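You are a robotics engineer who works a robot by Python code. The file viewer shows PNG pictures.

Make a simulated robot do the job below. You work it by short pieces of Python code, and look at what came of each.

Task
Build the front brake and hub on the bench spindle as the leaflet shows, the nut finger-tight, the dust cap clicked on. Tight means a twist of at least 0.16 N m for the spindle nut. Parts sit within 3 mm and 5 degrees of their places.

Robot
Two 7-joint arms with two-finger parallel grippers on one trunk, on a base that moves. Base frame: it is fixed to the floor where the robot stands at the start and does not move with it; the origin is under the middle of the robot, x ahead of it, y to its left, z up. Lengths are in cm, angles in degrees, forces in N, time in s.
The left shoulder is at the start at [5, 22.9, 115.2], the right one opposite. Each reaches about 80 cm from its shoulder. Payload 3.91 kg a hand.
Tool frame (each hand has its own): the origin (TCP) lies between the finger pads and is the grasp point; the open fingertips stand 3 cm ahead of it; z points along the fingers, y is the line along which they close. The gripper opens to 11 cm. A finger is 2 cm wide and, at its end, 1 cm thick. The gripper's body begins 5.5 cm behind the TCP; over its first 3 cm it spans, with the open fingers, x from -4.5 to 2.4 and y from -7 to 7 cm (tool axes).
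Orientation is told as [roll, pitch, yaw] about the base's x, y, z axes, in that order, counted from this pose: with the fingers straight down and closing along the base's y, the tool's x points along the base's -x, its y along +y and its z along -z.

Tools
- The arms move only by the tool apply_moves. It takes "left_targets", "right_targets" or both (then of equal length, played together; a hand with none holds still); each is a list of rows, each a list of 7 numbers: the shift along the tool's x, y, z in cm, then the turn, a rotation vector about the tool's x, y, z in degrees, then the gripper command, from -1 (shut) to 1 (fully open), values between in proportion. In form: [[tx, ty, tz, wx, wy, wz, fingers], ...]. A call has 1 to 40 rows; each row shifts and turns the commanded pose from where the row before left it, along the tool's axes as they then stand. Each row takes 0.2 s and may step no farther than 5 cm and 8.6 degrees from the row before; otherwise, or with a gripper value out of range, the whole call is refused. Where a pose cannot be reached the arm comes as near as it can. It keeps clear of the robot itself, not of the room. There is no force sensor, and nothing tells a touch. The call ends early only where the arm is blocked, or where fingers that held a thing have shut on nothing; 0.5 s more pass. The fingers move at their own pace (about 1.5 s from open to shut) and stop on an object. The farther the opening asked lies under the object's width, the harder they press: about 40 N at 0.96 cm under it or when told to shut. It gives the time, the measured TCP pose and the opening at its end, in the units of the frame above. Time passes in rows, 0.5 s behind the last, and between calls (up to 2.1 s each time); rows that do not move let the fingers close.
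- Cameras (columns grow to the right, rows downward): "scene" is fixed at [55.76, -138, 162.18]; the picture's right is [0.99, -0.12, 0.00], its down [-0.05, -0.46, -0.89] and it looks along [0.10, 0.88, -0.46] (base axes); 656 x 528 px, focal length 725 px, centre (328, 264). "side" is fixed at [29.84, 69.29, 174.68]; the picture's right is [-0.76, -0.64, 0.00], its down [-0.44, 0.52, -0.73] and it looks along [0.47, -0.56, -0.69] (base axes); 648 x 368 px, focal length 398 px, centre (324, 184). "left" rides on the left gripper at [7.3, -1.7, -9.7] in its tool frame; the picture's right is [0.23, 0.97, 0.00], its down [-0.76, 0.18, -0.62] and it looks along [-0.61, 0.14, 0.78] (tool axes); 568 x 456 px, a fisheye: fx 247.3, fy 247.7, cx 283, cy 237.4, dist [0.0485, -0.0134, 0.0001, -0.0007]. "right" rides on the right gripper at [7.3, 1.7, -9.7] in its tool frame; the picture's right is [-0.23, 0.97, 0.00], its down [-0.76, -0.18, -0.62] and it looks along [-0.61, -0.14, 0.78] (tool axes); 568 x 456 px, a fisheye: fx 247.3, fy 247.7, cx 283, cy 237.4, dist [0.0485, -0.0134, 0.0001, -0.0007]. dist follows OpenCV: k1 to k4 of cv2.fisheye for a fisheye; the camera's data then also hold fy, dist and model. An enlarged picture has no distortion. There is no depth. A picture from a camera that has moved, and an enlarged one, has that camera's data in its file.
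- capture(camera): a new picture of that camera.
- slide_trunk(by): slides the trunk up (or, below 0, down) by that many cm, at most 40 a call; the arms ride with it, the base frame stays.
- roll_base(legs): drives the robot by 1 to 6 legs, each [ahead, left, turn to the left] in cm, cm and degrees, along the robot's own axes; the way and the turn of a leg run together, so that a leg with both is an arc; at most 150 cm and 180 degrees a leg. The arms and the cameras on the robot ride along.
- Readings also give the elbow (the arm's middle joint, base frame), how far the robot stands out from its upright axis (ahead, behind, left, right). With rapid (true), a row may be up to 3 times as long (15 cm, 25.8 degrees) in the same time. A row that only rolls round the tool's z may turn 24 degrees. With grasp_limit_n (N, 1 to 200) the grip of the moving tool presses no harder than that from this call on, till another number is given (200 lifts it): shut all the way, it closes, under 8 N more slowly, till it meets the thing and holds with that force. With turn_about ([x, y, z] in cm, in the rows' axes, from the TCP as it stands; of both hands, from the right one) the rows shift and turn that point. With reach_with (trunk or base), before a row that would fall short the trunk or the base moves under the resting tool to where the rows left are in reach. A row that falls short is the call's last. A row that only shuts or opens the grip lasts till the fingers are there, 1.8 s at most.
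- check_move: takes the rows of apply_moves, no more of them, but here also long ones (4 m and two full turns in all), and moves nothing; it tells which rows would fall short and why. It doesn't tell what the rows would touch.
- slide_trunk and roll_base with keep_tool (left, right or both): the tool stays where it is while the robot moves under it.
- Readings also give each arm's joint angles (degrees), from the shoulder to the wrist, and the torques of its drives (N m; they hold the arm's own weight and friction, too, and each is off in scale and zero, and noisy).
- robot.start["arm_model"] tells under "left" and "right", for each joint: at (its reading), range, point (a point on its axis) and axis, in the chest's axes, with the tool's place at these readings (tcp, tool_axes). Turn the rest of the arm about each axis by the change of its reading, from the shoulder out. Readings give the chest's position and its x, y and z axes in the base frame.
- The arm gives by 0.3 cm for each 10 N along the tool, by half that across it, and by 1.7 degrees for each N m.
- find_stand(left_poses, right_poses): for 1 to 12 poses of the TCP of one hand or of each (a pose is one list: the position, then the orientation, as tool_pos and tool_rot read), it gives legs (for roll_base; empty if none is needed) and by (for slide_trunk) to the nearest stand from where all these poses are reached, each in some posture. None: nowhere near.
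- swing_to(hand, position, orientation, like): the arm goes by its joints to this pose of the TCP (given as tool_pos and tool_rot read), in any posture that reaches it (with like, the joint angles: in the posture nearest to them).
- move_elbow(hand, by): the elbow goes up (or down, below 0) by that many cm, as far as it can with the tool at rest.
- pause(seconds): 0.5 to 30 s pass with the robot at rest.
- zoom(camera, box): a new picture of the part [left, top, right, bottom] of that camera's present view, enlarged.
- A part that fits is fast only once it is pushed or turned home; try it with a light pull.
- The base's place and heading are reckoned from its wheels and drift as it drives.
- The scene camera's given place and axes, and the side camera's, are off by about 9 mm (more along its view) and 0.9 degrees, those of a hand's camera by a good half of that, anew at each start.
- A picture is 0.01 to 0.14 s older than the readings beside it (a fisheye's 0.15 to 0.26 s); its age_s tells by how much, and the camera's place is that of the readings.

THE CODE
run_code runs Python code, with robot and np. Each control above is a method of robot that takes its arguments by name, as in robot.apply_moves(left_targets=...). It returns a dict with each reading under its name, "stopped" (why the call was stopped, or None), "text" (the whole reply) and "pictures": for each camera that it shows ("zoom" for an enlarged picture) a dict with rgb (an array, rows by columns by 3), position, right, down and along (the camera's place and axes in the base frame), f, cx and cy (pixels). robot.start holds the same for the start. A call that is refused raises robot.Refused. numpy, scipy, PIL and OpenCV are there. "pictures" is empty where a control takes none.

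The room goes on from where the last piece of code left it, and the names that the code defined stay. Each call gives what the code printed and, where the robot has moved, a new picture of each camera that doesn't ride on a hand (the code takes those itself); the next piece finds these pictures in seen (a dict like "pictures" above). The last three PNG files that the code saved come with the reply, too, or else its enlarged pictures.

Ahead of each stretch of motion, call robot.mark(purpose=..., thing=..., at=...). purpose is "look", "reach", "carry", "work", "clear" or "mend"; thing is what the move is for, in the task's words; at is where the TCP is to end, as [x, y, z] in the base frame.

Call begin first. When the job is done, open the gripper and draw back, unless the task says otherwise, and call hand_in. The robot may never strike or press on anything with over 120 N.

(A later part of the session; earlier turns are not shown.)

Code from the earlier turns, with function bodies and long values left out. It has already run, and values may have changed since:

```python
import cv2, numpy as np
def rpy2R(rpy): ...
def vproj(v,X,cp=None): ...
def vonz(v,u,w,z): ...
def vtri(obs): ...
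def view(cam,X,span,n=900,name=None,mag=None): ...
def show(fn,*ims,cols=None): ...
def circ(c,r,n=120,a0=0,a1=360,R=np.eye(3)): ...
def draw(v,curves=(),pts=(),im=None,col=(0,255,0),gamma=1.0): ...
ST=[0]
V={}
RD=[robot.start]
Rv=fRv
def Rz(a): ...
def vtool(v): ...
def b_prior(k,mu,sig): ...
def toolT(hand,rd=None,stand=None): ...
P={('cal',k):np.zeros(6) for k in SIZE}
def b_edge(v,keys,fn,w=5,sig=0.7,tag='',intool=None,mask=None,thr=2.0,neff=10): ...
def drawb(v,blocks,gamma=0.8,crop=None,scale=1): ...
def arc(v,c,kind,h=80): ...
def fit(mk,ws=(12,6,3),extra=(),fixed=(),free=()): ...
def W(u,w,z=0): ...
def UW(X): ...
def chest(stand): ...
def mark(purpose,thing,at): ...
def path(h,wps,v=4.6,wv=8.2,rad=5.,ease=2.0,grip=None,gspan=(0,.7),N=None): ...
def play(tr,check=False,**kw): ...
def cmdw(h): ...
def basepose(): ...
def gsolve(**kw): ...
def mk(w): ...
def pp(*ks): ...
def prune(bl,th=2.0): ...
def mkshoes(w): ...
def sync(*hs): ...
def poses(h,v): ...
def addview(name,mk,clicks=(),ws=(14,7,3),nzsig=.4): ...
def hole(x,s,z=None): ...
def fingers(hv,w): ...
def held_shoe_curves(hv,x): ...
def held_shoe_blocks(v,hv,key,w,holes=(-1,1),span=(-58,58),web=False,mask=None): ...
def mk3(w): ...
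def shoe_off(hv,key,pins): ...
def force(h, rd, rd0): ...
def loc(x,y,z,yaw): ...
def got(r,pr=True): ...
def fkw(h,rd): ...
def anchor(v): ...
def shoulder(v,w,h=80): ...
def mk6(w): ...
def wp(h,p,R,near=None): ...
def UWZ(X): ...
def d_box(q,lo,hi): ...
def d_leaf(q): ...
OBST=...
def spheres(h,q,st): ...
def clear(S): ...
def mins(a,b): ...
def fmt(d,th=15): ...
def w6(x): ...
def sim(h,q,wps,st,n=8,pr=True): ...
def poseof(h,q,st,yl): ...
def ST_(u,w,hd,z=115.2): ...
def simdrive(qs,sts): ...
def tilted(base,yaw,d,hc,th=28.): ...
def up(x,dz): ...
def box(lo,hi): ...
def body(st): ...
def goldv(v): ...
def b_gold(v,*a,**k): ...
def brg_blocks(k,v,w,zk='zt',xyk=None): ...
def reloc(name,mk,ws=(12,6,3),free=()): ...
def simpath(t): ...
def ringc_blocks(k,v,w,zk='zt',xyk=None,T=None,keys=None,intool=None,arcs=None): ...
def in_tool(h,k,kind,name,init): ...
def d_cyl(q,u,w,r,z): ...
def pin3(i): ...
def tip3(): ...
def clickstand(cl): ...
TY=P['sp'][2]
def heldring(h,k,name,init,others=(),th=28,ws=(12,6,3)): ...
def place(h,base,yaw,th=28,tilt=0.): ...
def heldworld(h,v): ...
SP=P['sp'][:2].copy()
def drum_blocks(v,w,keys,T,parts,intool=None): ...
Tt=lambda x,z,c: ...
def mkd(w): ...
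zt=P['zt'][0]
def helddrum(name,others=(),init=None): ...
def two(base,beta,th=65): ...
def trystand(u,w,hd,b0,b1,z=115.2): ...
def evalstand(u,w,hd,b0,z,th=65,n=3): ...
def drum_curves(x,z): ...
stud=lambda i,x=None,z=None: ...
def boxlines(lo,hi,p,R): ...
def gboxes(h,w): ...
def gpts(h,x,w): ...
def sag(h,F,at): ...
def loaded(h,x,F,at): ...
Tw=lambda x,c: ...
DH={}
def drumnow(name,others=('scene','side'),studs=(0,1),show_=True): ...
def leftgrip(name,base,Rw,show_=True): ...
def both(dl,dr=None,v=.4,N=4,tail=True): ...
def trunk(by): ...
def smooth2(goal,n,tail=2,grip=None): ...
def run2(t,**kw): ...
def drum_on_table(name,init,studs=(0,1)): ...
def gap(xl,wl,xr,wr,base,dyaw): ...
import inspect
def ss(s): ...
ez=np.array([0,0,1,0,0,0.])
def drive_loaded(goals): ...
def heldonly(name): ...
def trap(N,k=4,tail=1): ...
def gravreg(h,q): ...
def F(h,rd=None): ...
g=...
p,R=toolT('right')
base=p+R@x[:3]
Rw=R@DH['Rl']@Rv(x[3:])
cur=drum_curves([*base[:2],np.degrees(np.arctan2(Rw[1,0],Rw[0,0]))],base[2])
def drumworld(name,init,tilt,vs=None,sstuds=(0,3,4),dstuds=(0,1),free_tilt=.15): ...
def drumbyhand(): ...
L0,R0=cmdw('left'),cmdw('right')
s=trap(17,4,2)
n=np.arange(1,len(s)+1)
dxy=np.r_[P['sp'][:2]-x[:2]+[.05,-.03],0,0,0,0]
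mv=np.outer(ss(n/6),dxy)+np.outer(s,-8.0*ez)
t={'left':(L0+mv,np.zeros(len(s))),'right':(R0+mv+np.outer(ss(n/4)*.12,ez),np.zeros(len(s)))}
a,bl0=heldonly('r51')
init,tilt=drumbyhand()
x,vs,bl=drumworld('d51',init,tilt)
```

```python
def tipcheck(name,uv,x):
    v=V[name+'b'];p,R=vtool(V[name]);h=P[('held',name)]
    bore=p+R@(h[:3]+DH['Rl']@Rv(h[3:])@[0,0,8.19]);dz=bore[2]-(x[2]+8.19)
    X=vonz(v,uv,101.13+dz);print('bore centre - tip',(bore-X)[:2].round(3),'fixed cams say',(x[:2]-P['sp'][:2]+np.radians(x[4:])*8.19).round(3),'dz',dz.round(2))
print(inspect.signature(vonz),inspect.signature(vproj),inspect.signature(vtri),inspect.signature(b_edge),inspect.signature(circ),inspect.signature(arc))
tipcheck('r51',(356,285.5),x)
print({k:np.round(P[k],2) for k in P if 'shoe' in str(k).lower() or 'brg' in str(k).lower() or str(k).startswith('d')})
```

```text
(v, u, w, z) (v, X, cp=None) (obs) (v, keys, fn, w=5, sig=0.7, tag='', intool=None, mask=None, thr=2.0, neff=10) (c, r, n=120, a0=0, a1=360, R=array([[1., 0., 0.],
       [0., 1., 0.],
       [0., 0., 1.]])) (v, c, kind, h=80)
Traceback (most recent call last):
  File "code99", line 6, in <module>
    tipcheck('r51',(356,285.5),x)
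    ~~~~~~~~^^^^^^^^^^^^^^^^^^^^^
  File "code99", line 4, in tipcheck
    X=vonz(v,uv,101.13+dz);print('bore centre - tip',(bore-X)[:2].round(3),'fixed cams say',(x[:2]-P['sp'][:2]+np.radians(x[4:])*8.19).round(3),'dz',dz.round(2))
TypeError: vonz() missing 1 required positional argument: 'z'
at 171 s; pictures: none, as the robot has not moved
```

```python
def tipcheck(name,uv,x):
    v=V[name+'b'];p,R=vtool(V[name]);h=P[('held',name)]
    bore=p+R@(h[:3]+DH['Rl']@Rv(h[3:])@[0,0,8.19]);dz=bore[2]-(x[2]+8.19)
    X=vonz(v,*uv,101.13+dz);print('bore centre - tip',(bore-X)[:2].round(3),'fixed cams say',(x[:2]-P['sp'][:2]+np.radians(x[4:])*8.19).round(3),'dz',dz.round(2))
tipcheck('r51',(356,285.5),x)
print({k:np.round(P[k],2) for k in P if 'sh' in str(k).lower() or 'brg' in str(k).lower() or str(k).startswith('d')})
```

```text
bore centre - tip [-0.121  0.016] fixed cams say [-0.106  0.025] dz 0.04
{('pt', 'washer'): array([ 57.64, -26.48,  84.46]), ('pt', 'brgI'): array([75.45, 43.64, 85.62]), ('xy', 'washer'): array([ 57.64, -26.48]), ('dim', 'washer'): array([1.74, 0.87, 0.45]), ('xy', 'brgI'): array([75.49, 43.58]), ('dim', 'brgI'): array([2.57, 1.55, 1.54]), ('xy', 'brgO'): array([114.99,  24.44]), ('dim', 'brgO'): array([2.06, 1.05, 1.47]), ('gold', 'brgI'): array([2.37, 1.76]), ('gold', 'brgO'): array([1.85, 1.3 ]), 'shoeA': array([  75.43,   25.03, -174.63]), 'shoeB': array([ 93.74, -12.11,  -8.64]), 'shd': array([ 7.38, 10.3 , 10.7 , 11.15,  2.15,  3.99,  0.47]), 'shl': array([1.92, 1.35]), ('top', 'brgI'): array([1.54]), ('top', 'brgO'): array([1.47]), 'drum': array([ 85.78, -46.8 ,   6.19]), 'dstud': array([10.25,  7.07,  0.54]), 'dbore': array([1.69, 8.19]), 'dlip': array([2.21, 8.99]), 'dtop': array([12.02,  5.19]), 'dfl': array([12.41,  0.13]), 'drum2':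 array([ 86.61, -46.6 ,   5.22])}
at 171 s; pictures: none, as the robot has not moved
```

```python
def rigid2(dxy,dtilt,dz,N,k=3,nc=3,tail=2,bal=0.,lead=1):
    L0,R0=cmdw('left'),cmdw('right');s=np.r_[[0]*lead,trap(N,k,tail)];n=np.arange(1,len(s)+1);c=ss(n/nc);t={}
    for h,X0 in(('left',L0),('right',R0)):
        Rq=rpy2R([X0[4],X0[5],X0[3]]);rows=[]
        for si,ci in zip(s,c):
            Q=Rv(np.array([-dtilt[1],dtilt[0],0])*ci)
            rows.append(wp(h,R0[:3]+Q@(X0[:3]-R0[:3])+np.r_[np.array(dxy)*ci+np.array([.012,-.004])*(-dz*si),dz*si+(bal*ci if h=='right' else 0)],Q@Rq,X0[3]))
        t[h]=(np.array(rows),np.zeros(len(s)))
    return t
t=rigid2([.14,-.02],[-.6,.25],-2.2,8,lead=2,bal=-.06)
run2(t);print(F('left'),F('right'))
a,bl0=heldonly('r52')
init,tilt=drumbyhand();print(init[:2]-P['sp'][:2],init,tilt)
x,vs,bl=drumworld('d52',init,tilt)
show('a.png',*[drawb(v,bl,gamma=.7,scale=.6) for v in vs],drawb(V['r52b'],bl0,gamma=.6))
```

```text
12 rows: every row is in reach
left at [ 73.54 -10.03 100.25] [  0.3  66.2 154.3] off cmd [-0.37 -0.72 -0.96] [1.37 3.17 0.21] w 6.45 q [116.6, -1.4, -121.1, 98.1, -142.3, 61.8, 115.1] tq [27.78, 4.83, 12.18, -7.11, -3.7, 2.67, -0.01] chest z 110.17
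right at [ 75.14 -10.71 101.  ] [ -0.3   0.1 -98.1] off cmd [-0.26 -0.59 -1.45] [ 0.39  0.88 -1.22] w 6.45 q [103.5, 17.4, -94.3, 64.4, -78.3, 95.3, -46.8] tq [29.86, 2.69, 12.96, -3.64, -1.14, -0.21, -0.04] chest z 110.17
F [  0.6  -1.5 -24.6] [ -4.7   3.9 -27.1] 173.0
[  4.8  -4.6 -27.6] [ -4.3   3.8 -28.7]
r52 held [ 0.044  0.009  8.656  0.146 -0.102  0.216] [24, 24, 56, 60]
[-0.009  0.159] [ 75.103 -10.67   92.344  -7.9  ] [ 0.3   -0.022]
d52 drum-spindle [0.007 0.095] z 92.31 yaw -7.81 tilt [ 0.24 -0.03] [21, 24, 23, 37, 36, 23, 13, 32]
at 173 s; pictures: scene, side
```

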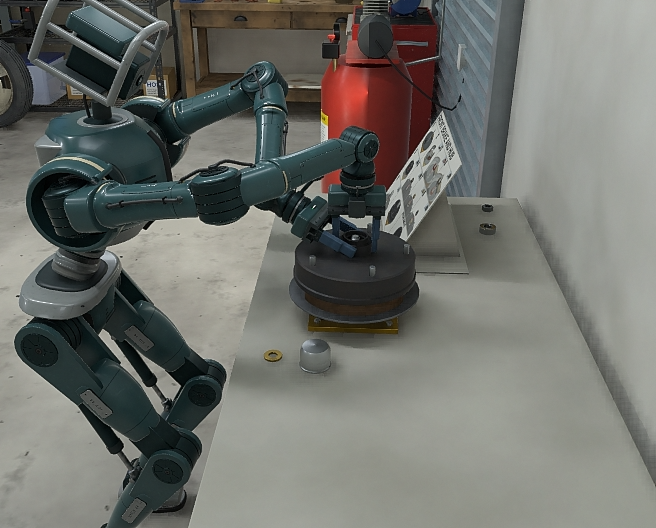

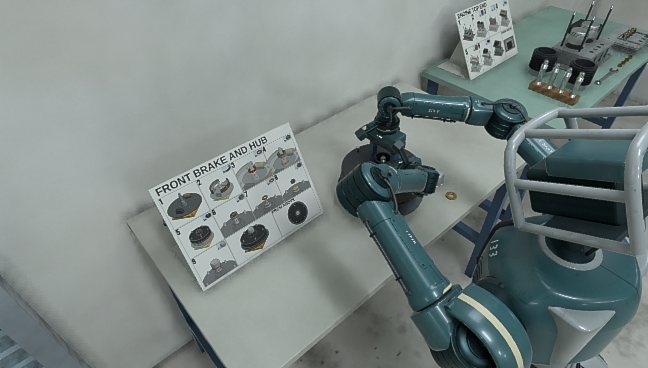

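```python
t=rigid2([-.02,-.08],[-.1,0],-3.1,11,lead=1)
run2(t);print(F('left'),F('right'))
a,bl0=heldonly('r53')
init,tilt=drumbyhand();print(init[:2]-P['sp'][:2],init,tilt)
x,vs,bl=drumworld('d53',init,tilt,dstuds=(0,))
show('a.png',drawb(vs[0],bl,gamma=.7,scale=.8),drawb(V['r53b'],bl0,gamma=.6))
```

```text
14 rows: every row is in reach
left at [ 73.5  -10.04  97.61] [  0.2  66.5 154.4] off cmd [-0.43 -0.63 -0.5 ] [1.27 2.98 0.4 ] w 6.45 q [113.4, -2.7, -123.2, 97.3, -146.1, 62.6, 118.1] tq [24.93, 3.93, 10.23, -4.55, -2.79, 2.45, -0.01] chest z 110.47
right at [ 75.03 -10.93  98.4 ] [  0.   -0.1 -98. ] off cmd [-0.39 -0.72 -0.95] [ 0.16  0.71 -1.12] w 6.45 q [101.0, 18.3, -95.3, 66.5, -79.8, 92.4, -46.0] tq [28.14, 2.26, 11.83, -3.61, -1.4, -0.67, -0.02] chest z 110.47
F [  2.8  -3.7 -19.4] [ -7.4   3.5 -22.5] 175.9
[  5.9  -6.  -22.1] [ -7.    3.6 -24. ]
r53 held [ 0.041  0.007  8.656  0.11  -0.071  0.213] [21, 24, 39, 45]
[-0.083 -0.1  ] [ 75.029 -10.929  89.744  -7.8  ] [0.03  0.218]
d53 drum-spindle [-0.124 -0.022] z 89.62 yaw -7.79 tilt [0.04 0.09] [23, 23, 23, 41, 32, 24, 34]
at 176 s; pictures: scene, side, a.png
```

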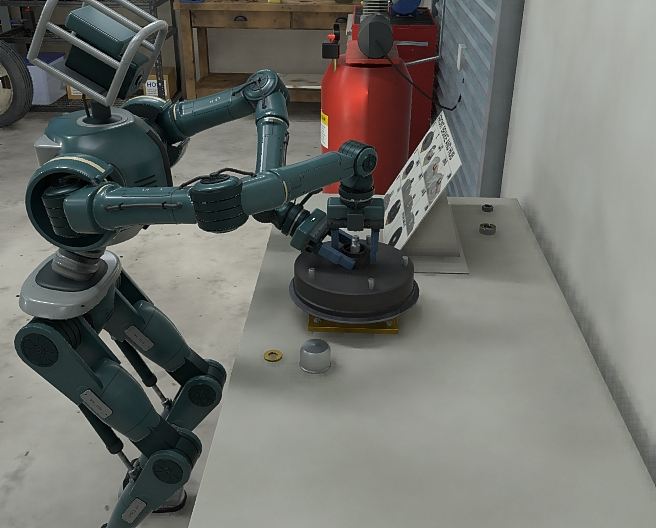

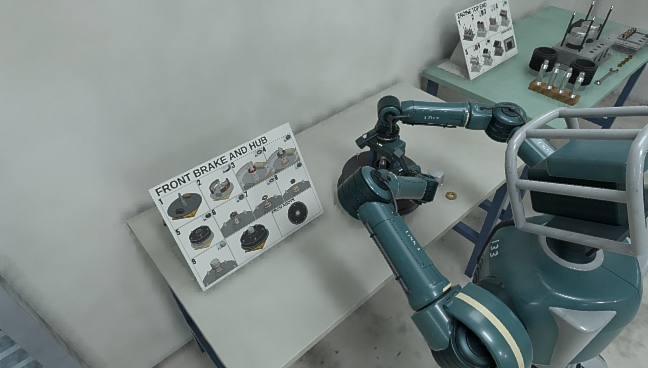

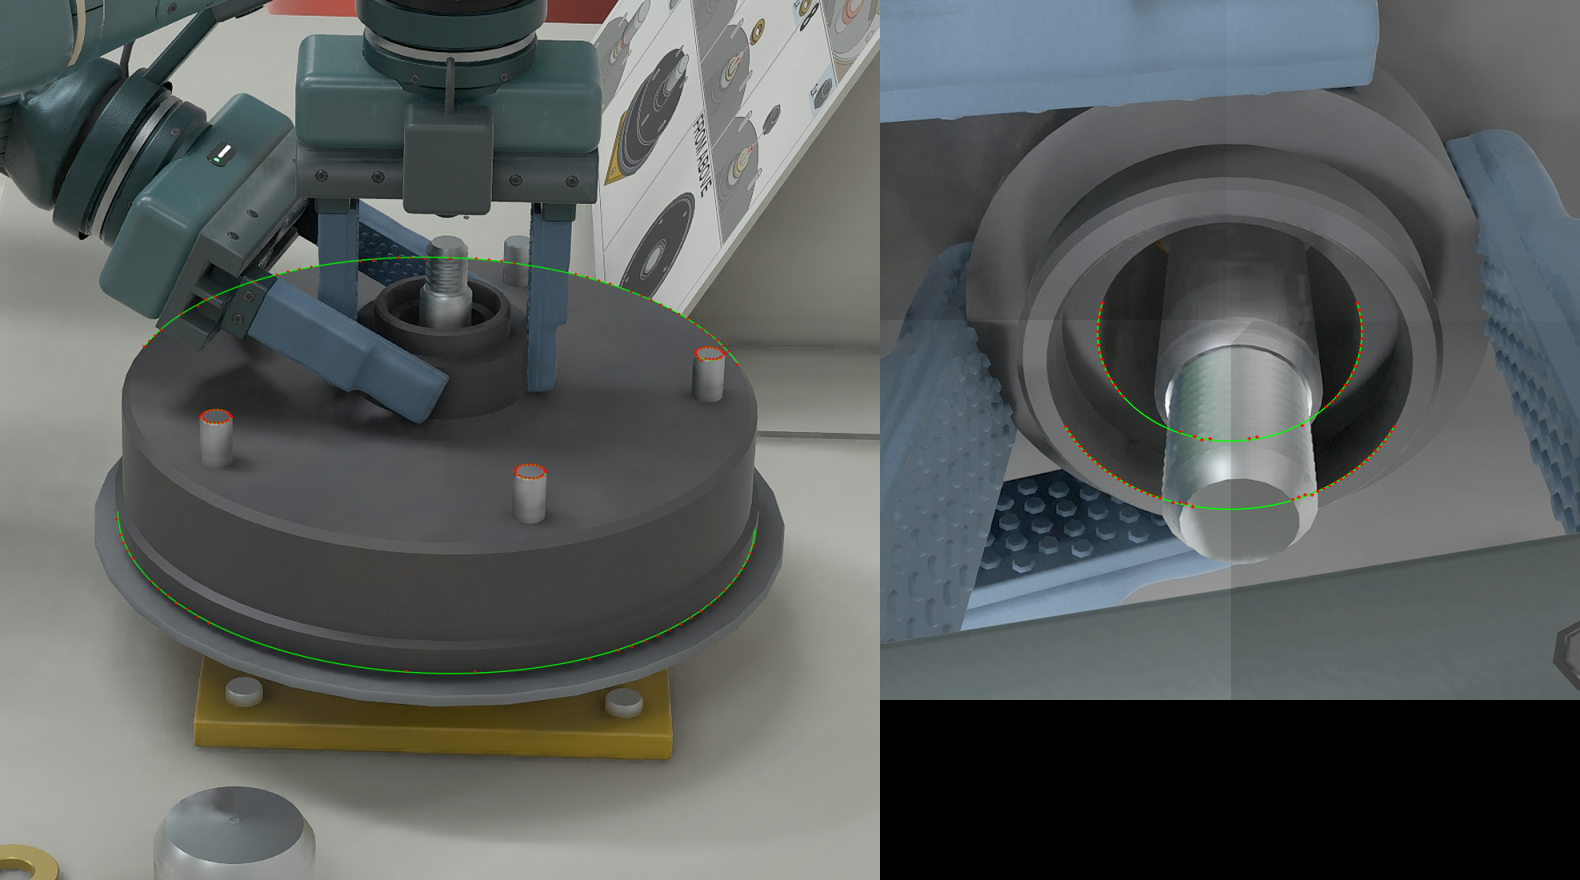

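```python
tipcheck('r53',(360,520),x)
L0,R0=cmdw('left'),cmdw('right');n=np.arange(1,8);hd=np.r_[Rz(basepose()[2])@[1,0,0],0,0,0];ex=np.array([1,0,0,0,0,0.]);ey=np.array([0,1,0,0,0,0.])
a1=ss(n/2);a2=ss((n-2)/4)
t={'left':(L0+np.outer(a1,ex*.22-ey*.06)+np.outer(a2,hd*.25-ez*.75),np.zeros(len(n))),'right':(R0+np.outer(a1,ex*.1+ey*.1)+np.outer(a2,hd*.2-ez*1.25),np.zeros(len(n)))}
run2(t);print(F('left'),F('right'))
a,bl0=heldonly('r54')
init,tilt=drumbyhand();print(init[:2]-P['sp'][:2],init,tilt)
x,vs,bl=drumworld('d54',init,tilt,dstuds=(0,))
show('a.png',drawb(vs[0],bl,gamma=.7,scale=.8),drawb(V['r54b'],bl0,gamma=.6))
```

```text
bore centre - tip [-0.143 -0.073] fixed cams say [-0.118 -0.009] dz 0.02
7 rows: every row is in reach
left at [ 73.59 -10.05  97.5 ] [  0.2  66.8 154.5] off cmd [-0.8  -0.54  0.14] [1.14 2.71 0.5 ] w 6.45 q [112.7, -2.7, -123.3, 96.6, -146.5, 62.3, 117.8] tq [17.51, 1.98, 6.32, -2.95, -1.59, 1.43, 0.12] chest z 110.32
right at [ 75.14 -10.93  98.32] [  0.1  -0.1 -98. ] off cmd [-0.58 -0.78  0.22] [ 0.14  0.61 -1.12] w 6.45 q [100.7, 17.8, -95.3, 65.2, -80.0, 92.3, -46.7] tq [18.69, 0.31, 7.16, -3.04, -1.5, -1.48, 0.0] chest z 110.32
F [-2.   0.8 -4.7] [-11.2   1.2  -3.4] 177.4
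[ 0.9 -1.4 -7.2] [-10.9   1.3  -4.7]
r54 held [ 0.037  0.01   8.653  0.044 -0.104  0.211] [21, 24, 41, 44]
[ 0.042 -0.099] [ 75.154 -10.928  89.667  -7.8  ] [-0.069  0.232]
d54 drum-spindle [0.008 0.002] z 89.62 yaw -7.77 tilt [-0.08  0.13] [23, 23, 23, 43, 35, 23, 33]
at 177 s; pictures: scene, side, a.png
```

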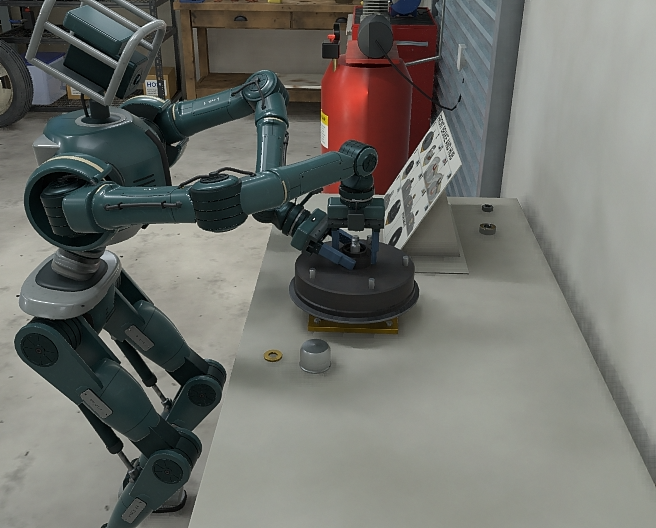

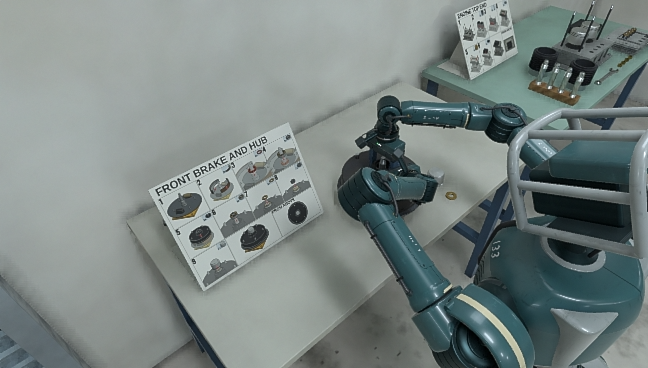

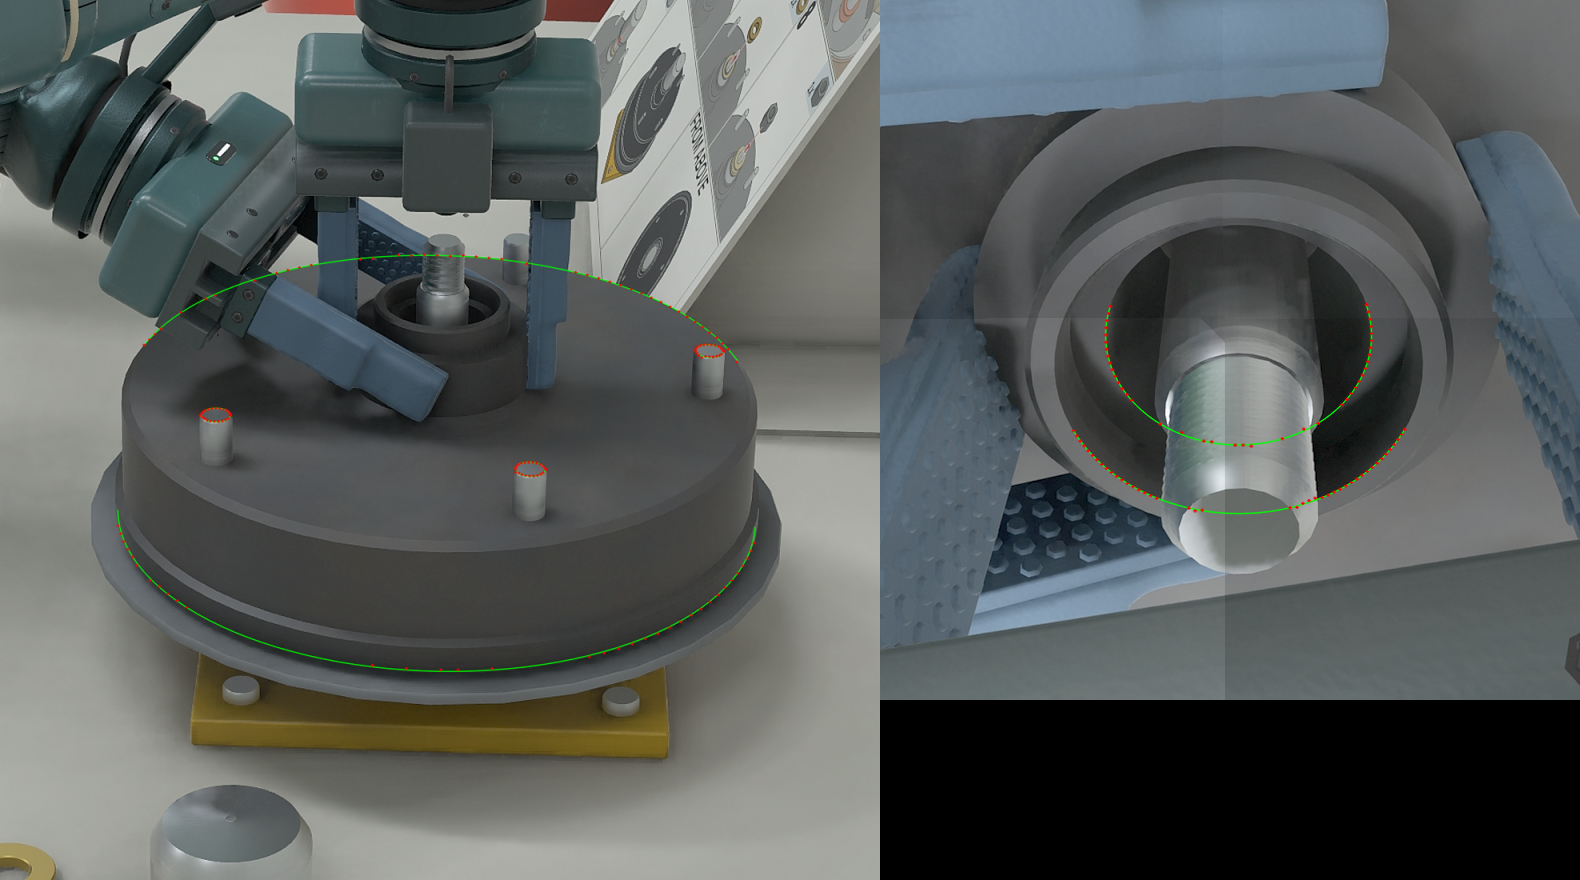

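```python
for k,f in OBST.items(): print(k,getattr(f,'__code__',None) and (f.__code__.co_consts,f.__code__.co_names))
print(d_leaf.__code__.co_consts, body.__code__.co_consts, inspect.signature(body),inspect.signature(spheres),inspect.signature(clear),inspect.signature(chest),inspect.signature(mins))
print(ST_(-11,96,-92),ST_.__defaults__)
vs=[view('scene',W(25,95,70),150,1000,name='tmp1'),view('scene',W(35,48,86),45,1000,name='tmp2')]
show('a.png',*[draw(v,[],[]) for v in vs])
print([k for k in V][:80])
```

```text
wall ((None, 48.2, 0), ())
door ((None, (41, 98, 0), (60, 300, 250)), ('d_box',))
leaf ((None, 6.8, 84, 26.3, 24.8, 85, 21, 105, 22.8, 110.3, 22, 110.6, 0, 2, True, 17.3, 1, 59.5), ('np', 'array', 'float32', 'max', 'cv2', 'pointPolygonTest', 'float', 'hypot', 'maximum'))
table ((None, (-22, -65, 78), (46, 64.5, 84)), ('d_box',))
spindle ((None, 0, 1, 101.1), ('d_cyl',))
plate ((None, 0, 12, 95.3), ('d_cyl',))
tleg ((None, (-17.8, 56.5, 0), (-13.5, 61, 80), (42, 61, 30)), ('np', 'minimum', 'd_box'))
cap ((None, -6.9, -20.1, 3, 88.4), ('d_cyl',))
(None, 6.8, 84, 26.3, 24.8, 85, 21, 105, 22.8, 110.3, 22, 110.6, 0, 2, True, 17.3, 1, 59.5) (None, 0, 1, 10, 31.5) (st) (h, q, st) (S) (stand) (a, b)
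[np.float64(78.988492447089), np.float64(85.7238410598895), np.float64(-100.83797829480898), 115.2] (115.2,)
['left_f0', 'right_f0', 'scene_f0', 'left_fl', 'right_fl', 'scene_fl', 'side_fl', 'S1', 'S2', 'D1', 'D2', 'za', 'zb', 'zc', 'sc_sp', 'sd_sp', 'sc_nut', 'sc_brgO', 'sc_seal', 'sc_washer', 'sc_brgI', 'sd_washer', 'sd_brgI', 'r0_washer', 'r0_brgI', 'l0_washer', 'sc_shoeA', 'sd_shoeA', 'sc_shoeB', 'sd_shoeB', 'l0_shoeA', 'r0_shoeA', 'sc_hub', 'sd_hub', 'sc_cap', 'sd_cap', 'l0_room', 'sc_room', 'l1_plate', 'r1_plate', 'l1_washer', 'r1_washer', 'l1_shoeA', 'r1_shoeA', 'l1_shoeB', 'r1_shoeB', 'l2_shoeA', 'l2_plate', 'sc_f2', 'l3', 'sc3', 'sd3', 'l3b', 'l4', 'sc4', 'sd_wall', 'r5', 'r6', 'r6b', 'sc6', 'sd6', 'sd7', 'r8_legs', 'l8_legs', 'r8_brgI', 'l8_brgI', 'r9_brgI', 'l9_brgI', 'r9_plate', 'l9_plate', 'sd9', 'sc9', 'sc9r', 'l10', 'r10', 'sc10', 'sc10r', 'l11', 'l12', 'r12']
at 177 s; pictures: a.png
```

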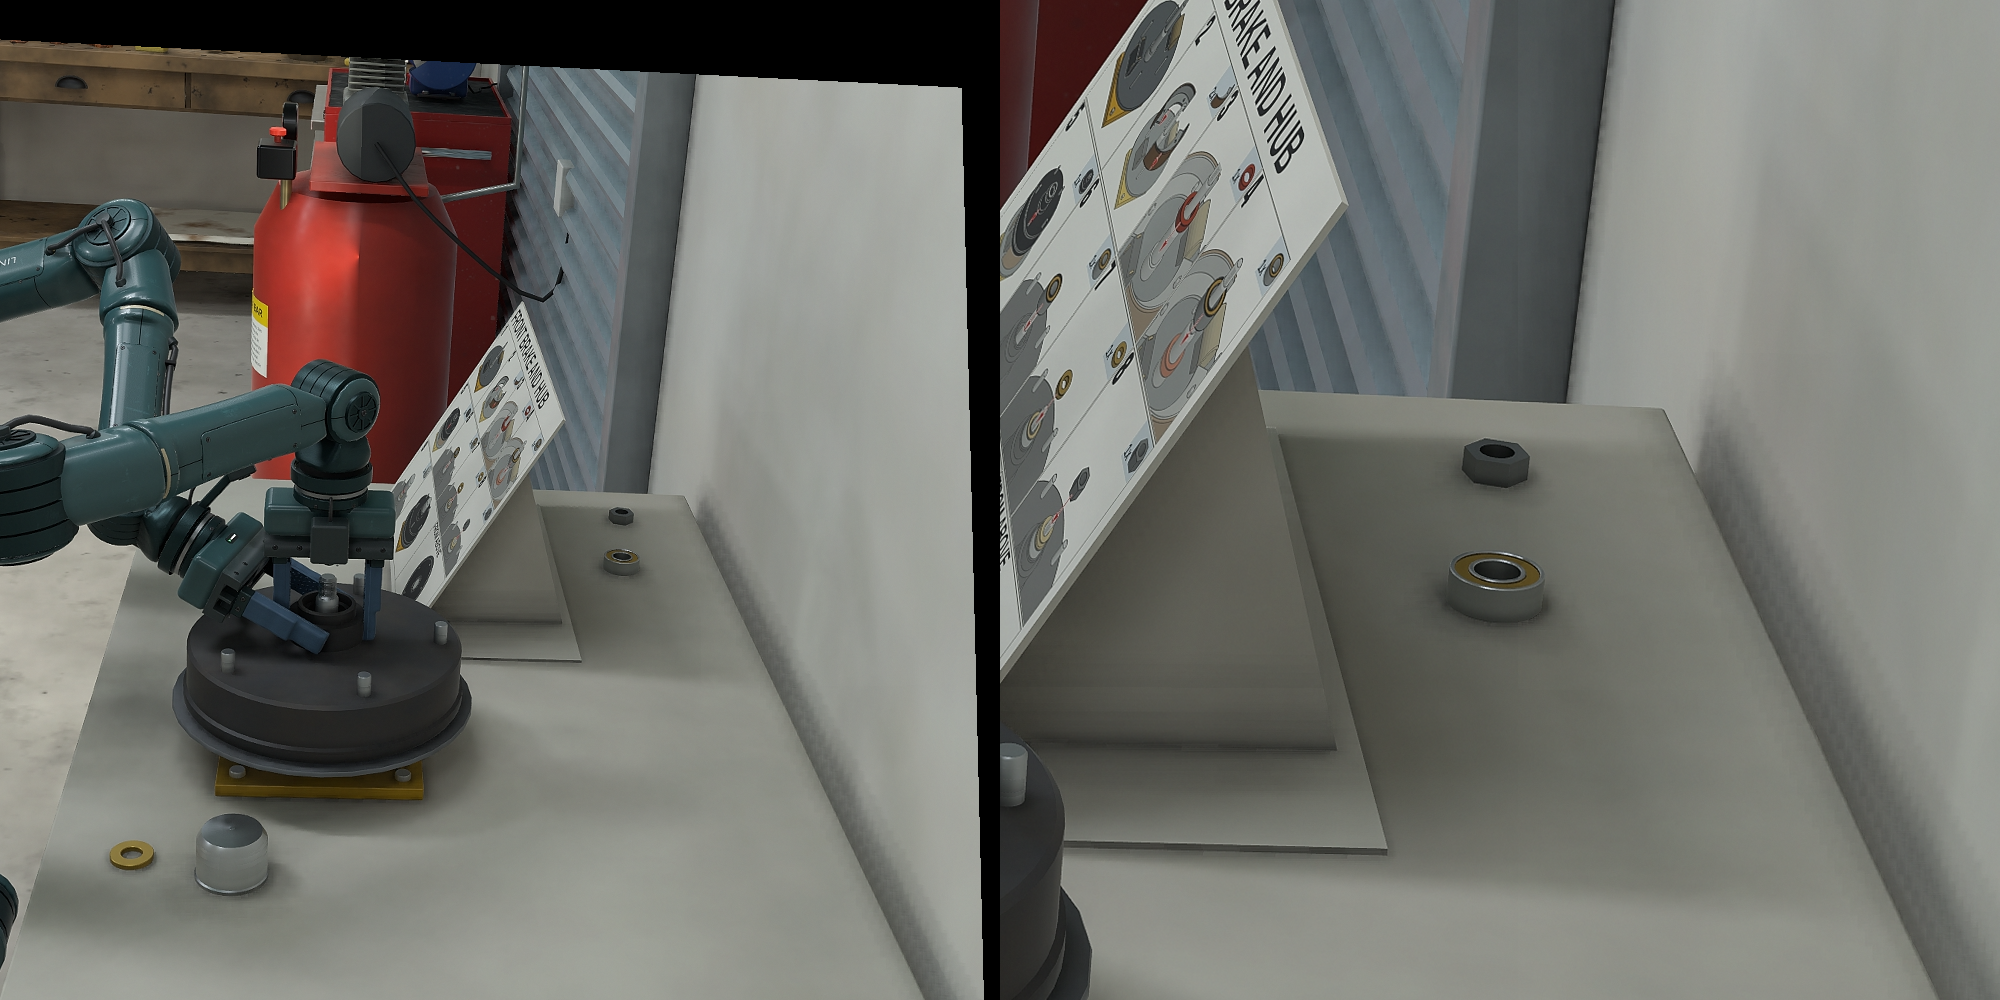

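```python
for i in(8,16,17,18,19,20,22,23,24,27):
    r=RD[i];print(i,r['robot x, y, heading'],r['stands out'],'L',r['left_tool_pos'],r['left_tool_rot'],r['left_joint angles'],r['left_elbow'],'R q',r['right_joint angles'])
print([ (k,P[k].round(2)) for k in P if isinstance(k,tuple) and k[0]=='st'])
print(UW(P[('xy','brgO')]),[ (k,P[k]) for k in P if 'nut' in str(k) or 'seal' in str(k) or 'cap' in str(k)])
bo=P[('xy','brgO')]
for z in(110.3,115.2,120):
  for th in(0,15,28):
    st=ST_(-11,96,-92,z);print('chest',z,'tilt',th)
    g=tilted([*bo,zt+.8],TY+90,0,.0,th) if th else [*bo,zt+3.8,TY+90]
    tr=[*(np.r_[st[:2],0]+Rz(st[2])@[44,15,117]),st[2]+150]
    q=sim('left',RD[18]['left_joint angles'],[tr,tr,[*W(35,47,117),TY+90,0,th],up(g,8),g],st)
```

```text
8 [38.58, 4.25, 8.7] [43.6, 29.5, 53.6, 53.1] L [72.69, 31.58, 109.92] [0.0, 0.0, 93.9] [124.6, 54.8, -104.0, 116.3, -65.9, 94.5, -34.7] [52.35, 53.71, 125.95] R q [-10.2, 130.3, 40.2, 95.3, -45.9, 106.8, -149.4]
16 [38.58, 4.25, 8.7] [50.6, 29.5, 48.1, 54.0] L [80.34, 24.49, 119.04] [-0.1, 13.8, 133.4] [130.3, 40.2, -101.8, 97.6, -58.5, 86.8, 1.9] [56.49, 48.6, 131.19] R q [115.2, 57.5, -91.5, 120.5, -68.3, 100.3, 65.0]
17 [57.37, 81.92, -66.5] [50.6, 29.5, 48.1, 54.0] L [87.77, 47.09, 119.12] [-0.1, 13.9, 58.4] [130.3, 40.2, -101.7, 97.6, -58.5, 86.8, 2.2] [105.13, 76.48, 130.86] R q [115.2, 57.5, -91.6, 120.5, -68.3, 100.3, 65.1]
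18 [79.46, 85.91, -100.6] [50.6, 29.5, 48.1, 54.0] L [84.51, 39.78, 118.99] [0.0, 13.9, 24.3] [130.3, 40.2, -101.7, 97.6, -58.5, 86.8, 2.2] [114.96, 54.2, 131.08] R q [115.2, 57.5, -91.6, 120.5, -68.3, 100.3, 65.1]
19 [79.49, 85.91, -100.6] [68.3, 29.5, 54.7, 32.1] L [115.15, 12.95, 90.3] [-0.2, 28.0, 81.2] [89.8, 48.2, -111.2, 46.1, -73.6, 46.8, -2.9] [117.87, 50.96, 114.41] R q [94.0, 8.9, -109.1, 110.2, -122.2, 71.0, 93.9]
20 [79.49, 85.91, -100.6] [68.1, 29.5, 54.8, 31.6] L [115.29, 13.14, 87.17] [-0.1, 27.9, 81.1] [85.7, 47.1, -110.3, 43.7, -72.4, 44.1, -4.7] [117.43, 50.75, 112.66] R q [90.5, 8.0, -111.4, 108.3, -126.2, 69.6, 95.1]
22 [79.49, 85.91, -100.6] [48.8, 29.5, 51.9, 54.7] L [85.75, 38.79, 115.95] [0.3, 28.1, 49.3] [131.6, 49.7, -105.8, 113.7, -74.3, 71.0, 33.4] [119.7, 56.34, 129.02] R q [114.8, 59.4, -97.1, 122.7, -89.2, 73.2, 40.3]
23 [27.29, -9.81, -5.2] [48.8, 29.5, 51.9, 54.8] L [73.43, 1.53, 115.99] [0.3, 28.1, 144.8] [131.6, 49.7, -105.8, 113.8, -74.3, 71.0, 33.5] [52.94, 33.45, 128.81] R q [114.8, 59.5, -97.1, 122.8, -89.3, 73.2, 40.3]
24 [27.3, -9.82, -5.2] [50.2, 29.5, 41.4, 54.8] L [73.62, -10.82, 98.28] [0.3, 28.1, 144.8] [113.9, 25.7, -116.8, 113.5, -102.6, 51.7, 63.8] [62.07, 21.94, 126.08] R q [114.7, 59.5, -97.1, 122.8, -89.3, 73.2, 40.3]
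27 [27.3, -9.82, -5.2] [50.4, 29.5, 50.0, 54.8] L [72.31, 2.95, 117.97] [-0.2, 14.9, 144.9] [134.1, 44.4, -105.8, 104.2, -63.5, 85.0, 27.8] [53.28, 31.39, 130.93] R q [114.8, 59.5, -97.0, 122.7, -89.2, 73.3, 40.2]
[(('st', 0), array([ 0.,  0., -0.])), (('st', 1), array([-0.59,  0.36,  0.07])), (('st', 2), array([-0.6 , -0.08,  0.09])), (('st', 3), array([-0.81, -0.06,  0.  ])), (('st', 4), array([0.52, 0.78, 1.2 ])), (('st', 5), array([0.38, 1.15, 1.4 ])), (('st', 6), array([0.38, 1.15, 1.4 ])), (('st', 7), array([0.37, 0.64, 1.4 ]))]
[33.992 40.975] [(('pt', 'cap'), array([ 65.307, -29.652,  88.273])), (('xy', 'seal'), array([114.349,  12.108])), (('dim', 'seal'), array([2.393, 1.539, 0.728])), ('zseal', array([90.845])), (('xy', 'seal2'), array([ 75.146, -10.861]))]
chest 110.3 tilt 0
   left q [ 135.   31. -107.   86.  -53.  100.   22.] err 0.0 marg 15 elbow [ 25.  70. 129.] {}
   left q [ 137.   52. -120.   58.  -72.  112.    3.] err 0.0 marg 3 elbow [ 35.  75. 124.] {'wall': 5.0, 'leaf': 3.9}
   left q [ 114.   54. -123.   62.  -71.   84.    6.] err 0.0 marg 7 elbow [ 35.  71. 117.] {'wall': 5.1, 'leaf': 3.4, 'table': 9.3}
   left q [ 105.   54. -124.   63.  -72.   75.    6.] err 0.0 marg 23 elbow [ 35.  70. 114.] {'wall': 6.0, 'leaf': 2.9, 'table': 1.3}
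chest 110.3 tilt 15
   left q [ 135.   31. -107.   86.  -53.  100.   22.] err 0.0 marg 15 elbow [ 25.  70. 129.] {}
   left q [ 142.   63. -117.   73.  -77.  100.   10.] err 0.0 marg 13 elbow [ 38.  79. 122.] {'wall': 3.7, 'door': 13.0, 'leaf': 3.9}
   left q [ 119.   64. -124.   78.  -80.   70.   13.] err 0.0 marg 18 elbow [ 38.  75. 117.] {'wall': 2.8, 'door': 13.0, 'leaf': 3.4, 'table': 9.5}
   left q [ 110.   63. -126.   78.  -81.   59.   14.] err 0.0 marg 21 elbow [ 38.  74. 114.] {'wall': 3.4, 'leaf': 2.8, 'table': 1.5}
chest 110.3 tilt 28
   left q [ 135.   31. -107.   86.  -53.  100.   22.] err 0.0 marg 15 elbow [ 25.  70. 129.] {}
   left q [ 144.   71. -115.   85.  -83.   91.   14.] err 0.0 marg 16 elbow [ 40.  82. 119.] {'wall': 1.5, 'door': 9.8, 'leaf': 4.0}
   left q [ 122.   73. -126.   91.  -90.   58.   19.] err 0.0 marg 21 elbow [ 41.  80. 115.] {'wall': 0.7, 'door': 9.6, 'leaf': 3.4, 'table': 9.6}
   left q [ 113.   72. -130.   90.  -93.   46.   22.] err 0.0 marg 17 elbow [ 40.  78. 114.] {'wall': 1.1, 'door': 11.9, 'leaf': 2.7, 'table': 1.6}
chest 115.2 tilt 0
   left q [ 132.   34. -109.   93.  -56.   94.   25.] err 0.0 marg 21 elbow [ 27.  69. 133.] {}
   left q [ 135.   57. -121.   66.  -72.  106.    7.] err 0.0 marg 9 elbow [ 36.  76. 127.] {'wall': 5.0, 'leaf': 3.9}
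   left q [ 109.   54. -125.   63.  -71.   78.    6.] err 0.0 marg 13 elbow [ 35.  71. 120.] {'wall': 4.9, 'leaf': 3.4, 'table': 9.3}
   left q [  99.   52. -125.   61.  -70.   69.    5.] err 0.0 marg 22 elbow [ 35.  69. 117.] {'wall': 6.0, 'leaf': 2.9, 'table': 1.3}
chest 115.2 tilt 15
   left q [ 132.   34. -109.   93.  -56.   94.   25.] err 0.0 marg 21 elbow [ 27.  69. 133.] {}
   left q [ 139.   68. -119.   81.  -79.   95.   12.] err 0.0 marg 19 elbow [ 39.  80. 125.] {'wall': 2.4, 'door': 11.9, 'leaf': 3.9}
   left q [ 114.   64. -126.   78.  -80.   63.   13.] err 0.0 marg 21 elbow [ 38.  75. 120.] {'wall': 2.1, 'door': 12.0, 'leaf': 3.4, 'table': 9.5}
   left q [ 104.   62. -128.   76.  -80.   52.   13.] err 0.0 marg 19 elbow [ 38.  73. 118.] {'wall': 3.5, 'leaf': 2.8, 'table': 1.5}
chest 115.2 tilt 28
   left q [ 132.   34. -109.   93.  -56.   94.   25.] err 0.0 marg 21 elbow [ 27.  69. 133.] {}
   left q [ 141.   76. -117.   92.  -86.   86.   16.] err 0.0 marg 22 elbow [ 41.  83. 122.] {'wall': 0.5, 'door': 8.7, 'leaf': 4.0}
   left q [ 117.   73. -129.   91.  -92.   51.   21.] err 0.0 marg 18 elbow [ 40.  79. 119.] {'wall': 0.3, 'door': 8.7, 'leaf': 3.4, 'table': 9.6}
   left q [ 107.   69. -132.   88.  -95.   38.   24.] err 0.0 marg 15 elbow [ 40.  77. 118.] {'wall': 1.3, 'door': 12.6, 'leaf': 2.7, 'table': 1.6}
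chest 120 tilt 0
   left q [ 128.   35. -111.   98.  -59.   88.   27.] err 0.0 marg 27 elbow [ 27.  68. 136.] {'wall': 14.4}
   left q [ 132.   61. -123.   72.  -73.  100.    9.] err 0.0 marg 15 elbow [ 38.  76. 130.] {'wall': 4.1, 'leaf': 3.9}
   left q [ 103.   53. -126.   62.  -70.   72.    5.] err 0.0 marg 18 elbow [ 35.  70. 123.] {'wall': 4.1, 'leaf': 3.4, 'table': 9.3}
   left q [  92.   50. -126.   57.  -68.   63.    3.] err 0.0 marg 21 elbow [ 34.  68. 120.] {'wall': 6.0, 'leaf': 2.9, 'table': 1.3}
chest 120 tilt 15
   left q [ 128.   35. -111.   98.  -59.   88.   27.] err 0.0 marg 27 elbow [ 27.  68. 136.] {'wall': 14.4}
   left q [ 136.   71. -121.   86.  -81.   90.   14.] err 0.0 marg 24 elbow [ 40.  80. 128.] {'wall': 1.5, 'door': 11.0, 'leaf': 3.9}
   left q [ 108.   63. -128.   77.  -80.   56.   14.] err 0.0 marg 19 elbow [ 38.  74. 124.] {'wall': 1.4, 'door': 11.3, 'leaf': 3.4, 'table': 9.5}
   left q [  97.   59. -129.   72.  -79.   45.   13.] err 0.0 marg 18 elbow [ 37.  72. 121.] {'wall': 3.9, 'leaf': 2.8, 'table': 1.5}
chest 120 tilt 28
   left q [ 128.   35. -111.   98.  -59.   88.   27.] err 0.0 marg 27 elbow [ 27.  68. 136.] {'wall': 14.4}
   left q [ 138.   80. -119.   96.  -89.   80.   17.] err 0.0 marg 28 elbow [ 42.  84. 125.] {'wall': -0.0, 'door': 7.8, 'leaf': 4.0}
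   left q [ 112.   71. -132.   89.  -94.   43.   23.] err 0.0 marg 15 elbow [ 40.  78. 123.] {'wall': -0.1, 'door': 7.9, 'leaf': 3.4, 'table': 9.6}
   left q [ 101.   66. -134.   84.  -95.   30.   27.] err 0.0 marg 13 elbow [ 39.  75. 121.] {'wall': 1.7, 'door': 13.9, 'leaf': 2.7, 'table': 1.6}
at 177 s; pictures: none, as the robot has not moved
```

```python
L0,R0=cmdw('left'),cmdw('right')
t={'left':(np.array([L0-ez*.15]*2),np.array([0,7.9])),'right':(np.array([R0-hd*.38-ez*.1]*2),np.array([0,7.9]))}
mark('clear','drum',toolT('right')[0]+[0,0,6.5])
r=play(t);print(F('left'),F('right'))
r=trunk(6.5);sync()
x,vs,bl=drumworld('d55',np.r_[P['sp'][:2],89.62,-7.8],[0,0],dstuds=(0,),free_tilt=1.)
show('a.png',*[drawb(v,bl,gamma=.7,scale=.7) for v in vs])
```

```text
left at [73.39 -9.99 96.84] [ -0.3  67.7 154. ] off cmd [-1.01 -0.47 -0.37] [0.92 1.82 0.46] w 7.86 q [111.7, -3.0, -123.9, 96.7, -148.4, 63.3, 119.0] tq [13.71, 0.71, 4.14, -0.78, -0.31, 0.4, 0.06] chest z 110.24
right at [ 75.23 -10.82  97.91] [  1.1   0.3 -98.1] off cmd [-0.12 -0.76 -0.09] [ 0.41 -0.43 -1.22] w 7.79 q [100.2, 18.3, -95.3, 66.1, -80.8, 91.1, -46.2] tq [10.69, -1.38, 2.96, 1.42, 0.73, 0.72, 0.03] chest z 110.24
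[ 1.4 -0.8  1.5] [ 5.3 -1.6  7.3]
left at [ 73.33  -9.9  103.12] [ -0.1  67.4 154. ] off cmd [-1.06 -0.38 -0.59] [0.99 2.12 0.28] w 7.86 q [112.4, -3.4, -124.5, 96.8, -147.9, 62.7, 119.7] tq [15.25, 1.85, 4.97, -1.46, -0.54, 0.59, -0.05] chest z 116.79
right at [ 74.76 -10.69 103.62] [  0.7   0.  -98. ] off cmd [-0.58 -0.62 -0.88] [ 0.17  0.   -1.12] w 7.85 q [100.0, 18.7, -96.1, 67.4, -80.6, 90.6, -45.6] tq [15.75, -0.01, 5.81, -0.7, 0.06, 0.16, -0.07] chest z 116.79
F [-1.5  0.7  1.3] [ 0.4  0.1 -0.4] [178.3, 179.6] [-38.8, 11.5]
d55 drum-spindle [-0.051 -0.279] z 89.75 yaw -7.86 tilt [-0.01  0.04] [21, 24, 24, 51, 33, 7, 19]
at 180 s; pictures: scene, side, a.png
```

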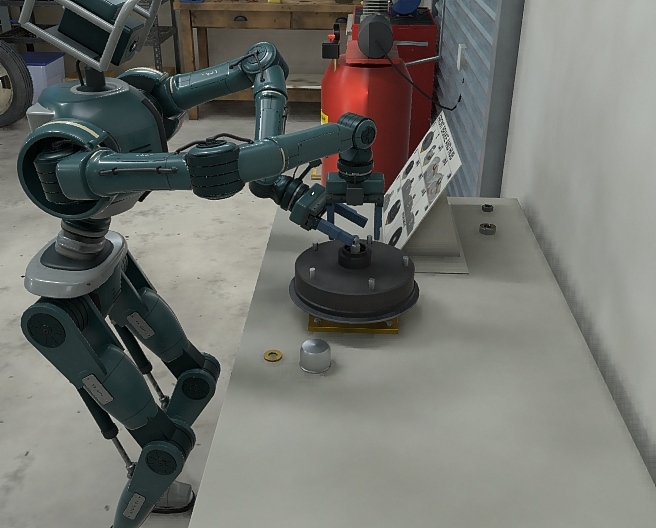

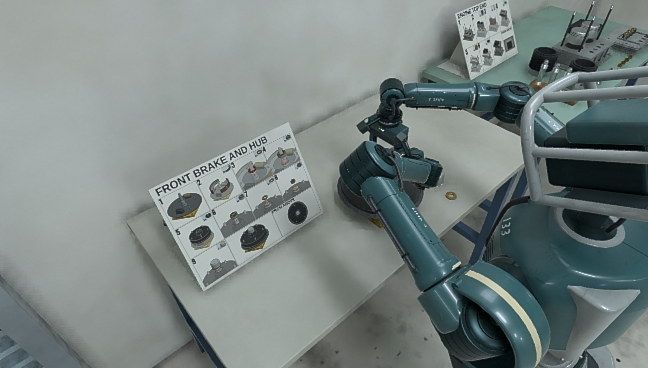

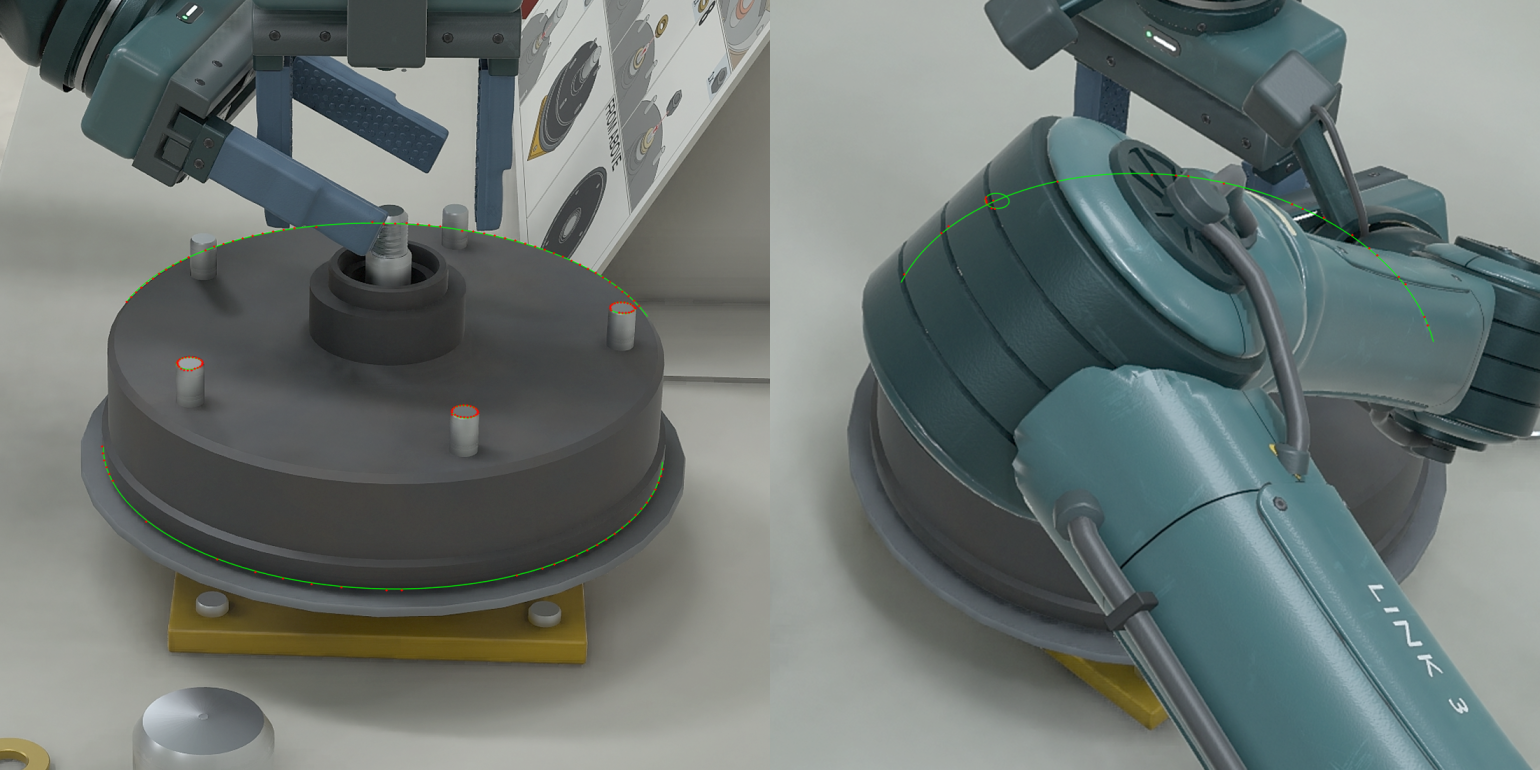

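```python
P.pop(('dw','d55'))
b0=basepose();L0,R0=cmdw('left'),cmdw('right');print(L0,R0,b0)
trL=w6(loc(43,14,117,160));trL[5]=6;trR=w6(loc(42,-21,111,-130))
bk=np.r_[Rz(L0[3])@[1,0,0],0,0,0]
tL=path('left',[L0+bk*9+ez*4.5+[0,0,0,0,0,-8],trL],grip=6.2)
tR=path('right',[R0+ez*4.5,trR],grip=5.6,N=len(tL[0]))
t={'left':tL,'right':tR};print(len(tL[0]),len(tR[0]));simpath(t);print(play(t,check=True))
for i in range(min(len(tL[0]),len(tR[0]))): print(i,tL[0][i].round(1),tR[0][i].round(1),gap(tL[0][i],7.8,tR[0][i],7.8,np.r_[SP[:2],89.62],-7.8)[1:4])
stB=ST_(-13,97,-93,116.8);mid=ST_(-58,61,-10,116.8)
for th in(0,):
    g=[*bo,zt+3.8,TY+90];tr=[*(np.r_[stB[:2],0]+Rz(stB[2])@[43,14,117]),stB[2]+160,0,6]
    q=sim('left',RD[18]['left_joint angles'],[tr,tr,[*W(35,45,117),TY+90,0,th],up(g,8),g],stB)
```

```text
[ 73.391  -9.906 103.23  154.045  -0.099  67.347] [ 74.821 -10.684 103.638 -98.012   0.631  -0.009] [ 21.888  10.56  -11.897]
13 15
left 13 rows q [ 135.   36. -112.  102.  -58.   85.   39.] err 0.00 marg 18 {'spindle': 2.6, 'plate': 6.4}
right 15 rows q [113.  50. -95. 107. -72.  98.   8.] err 0.00 marg 17 {'spindle': 2.0, 'plate': 6.5}
arms apart -0.4
15 rows: every row is in reach
True
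0 [ 72.4  -9.4 103.8 154.   -0.1  66.4] [ 74.8 -10.7 104.3 -98.    0.6  -0. ] [(6.72, 'tip-1', 'stud'), (1.09, 'rail', 'car-1'), (1.13, 'f1', 'f-1')]
1 [ 70.1  -8.3 105.1 154.   -0.1  64.1] [ 74.6 -10.8 106.  -98.6   0.6  -0. ] [(7.64, 'box', 'stud'), (0.99, 'f1', 'f-1'), (1.02, 'tip1', 'f-1')]
2 [ 67.   -6.1 107.1 153.9  -0.1  59.4] [  73.3  -11.5  107.8 -102.3    0.6   -0. ] [(8.73, 'tip1', 'stud'), (0.18, 'tip1', 'tip-1'), (0.81, 'tip1', 'f-1')]
3 [ 65.7  -3.  109.  153.2  -0.1  51.9] [  71.6  -12.3  108.6 -106.7    0.5   -0. ] [(10.26, 'tip1', 'stud'), (1.14, 'tip1', 'f-1'), (1.46, 'tip1', 'tip-1')]
4 [ 65.7   0.1 110.4 152.4  -0.1  44.2] [  70.   -13.1  109.  -111.1    0.4   -0. ] [(12.41, 'tip-1', 'stud'), (4.46, 'tip1', 'f-1'), (4.63, 'tip1', 'tip-1')]
5 [ 66.    3.2 111.7 151.5  -0.1  36.6] [  68.4  -13.9  109.3 -115.5    0.4   -0. ] [(15.01, 'f1', 'stud'), (7.49, 'f1', 'rail'), (7.9, 'tip1', 'rail')]
6 [ 66.2   6.2 113.  150.7  -0.   28.9] [  66.8  -14.7  109.6 -119.9    0.3   -0. ] [(17.04, 'f1', 'stud'), (10.3, 'cam', 'cam'), (10.82, 'f1', 'rail')]
7 [ 66.4   9.3 114.3 149.8  -0.   21.3] [  65.1  -15.5  109.9 -124.3    0.3   -0. ] [(19.41, 'f1', 'stud'), (13.29, 'rail', 'cam'), (13.37, 'f1', 'cam')]
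8 [ 66.6  12.3 115.7 149.   -0.   13.7] [  63.5  -16.2  110.1 -128.7    0.2   -0. ] [(21.14, 'f1', 'top'), (16.04, 'rail', 'cam'), (16.53, 'f1', 'cam')]
9 [ 66.8  14.4 116.6 148.4  -0.    8.5] [  61.9  -17.   110.4 -133.1    0.1   -0. ] [(22.26, 'f1', 'top'), (18.64, 'rail', 'cam'), (19.06, 'house', 'cam')]
10 [ 66.8  15.3 116.9 148.1  -0.    6.3] [  60.3  -17.8  110.7 -137.5    0.1   -0. ] [(22.72, 'f1', 'top'), (20.52, 'rail', 'cam'), (20.89, 'house', 'cam')]
11 [ 66.9  15.4 117.  148.1   0.    6. ] [  59.2  -18.4  110.9 -140.5    0.    -0. ] [(22.79, 'f1', 'top'), (21.5, 'rail', 'cam'), (21.85, 'house', 'cam')]
12 [ 66.9  15.4 117.  148.1   0.    6. ] [  58.7  -18.6  111.  -141.7    0.    -0. ] [(22.79, 'f1', 'top'), (21.88, 'rail', 'cam'), (22.22, 'house', 'cam')]
   left q [ 134.   36. -110.  102.  -59.   86.   39.] err 0.0 marg 29 elbow [ 25.  71. 134.] {}
   left q [ 130.   54. -123.   56.  -72.  103.   -0.] err 0.0 marg 12 elbow [ 33.  74. 128.] {'wall': 5.0, 'leaf': 3.9}
   left q [ 106.   54. -125.   57.  -70.   77.    1.] err 0.0 marg 15 elbow [ 33.  70. 121.] {'wall': 5.1, 'leaf': 3.4, 'table': 9.3}
   left q [  95.   52. -125.   53.  -68.   68.   -1.] err 0.0 marg 22 elbow [ 32.  69. 117.] {'wall': 6.0, 'leaf': 2.9, 'table': 1.3}
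at 180 s; pictures: scene, side
```

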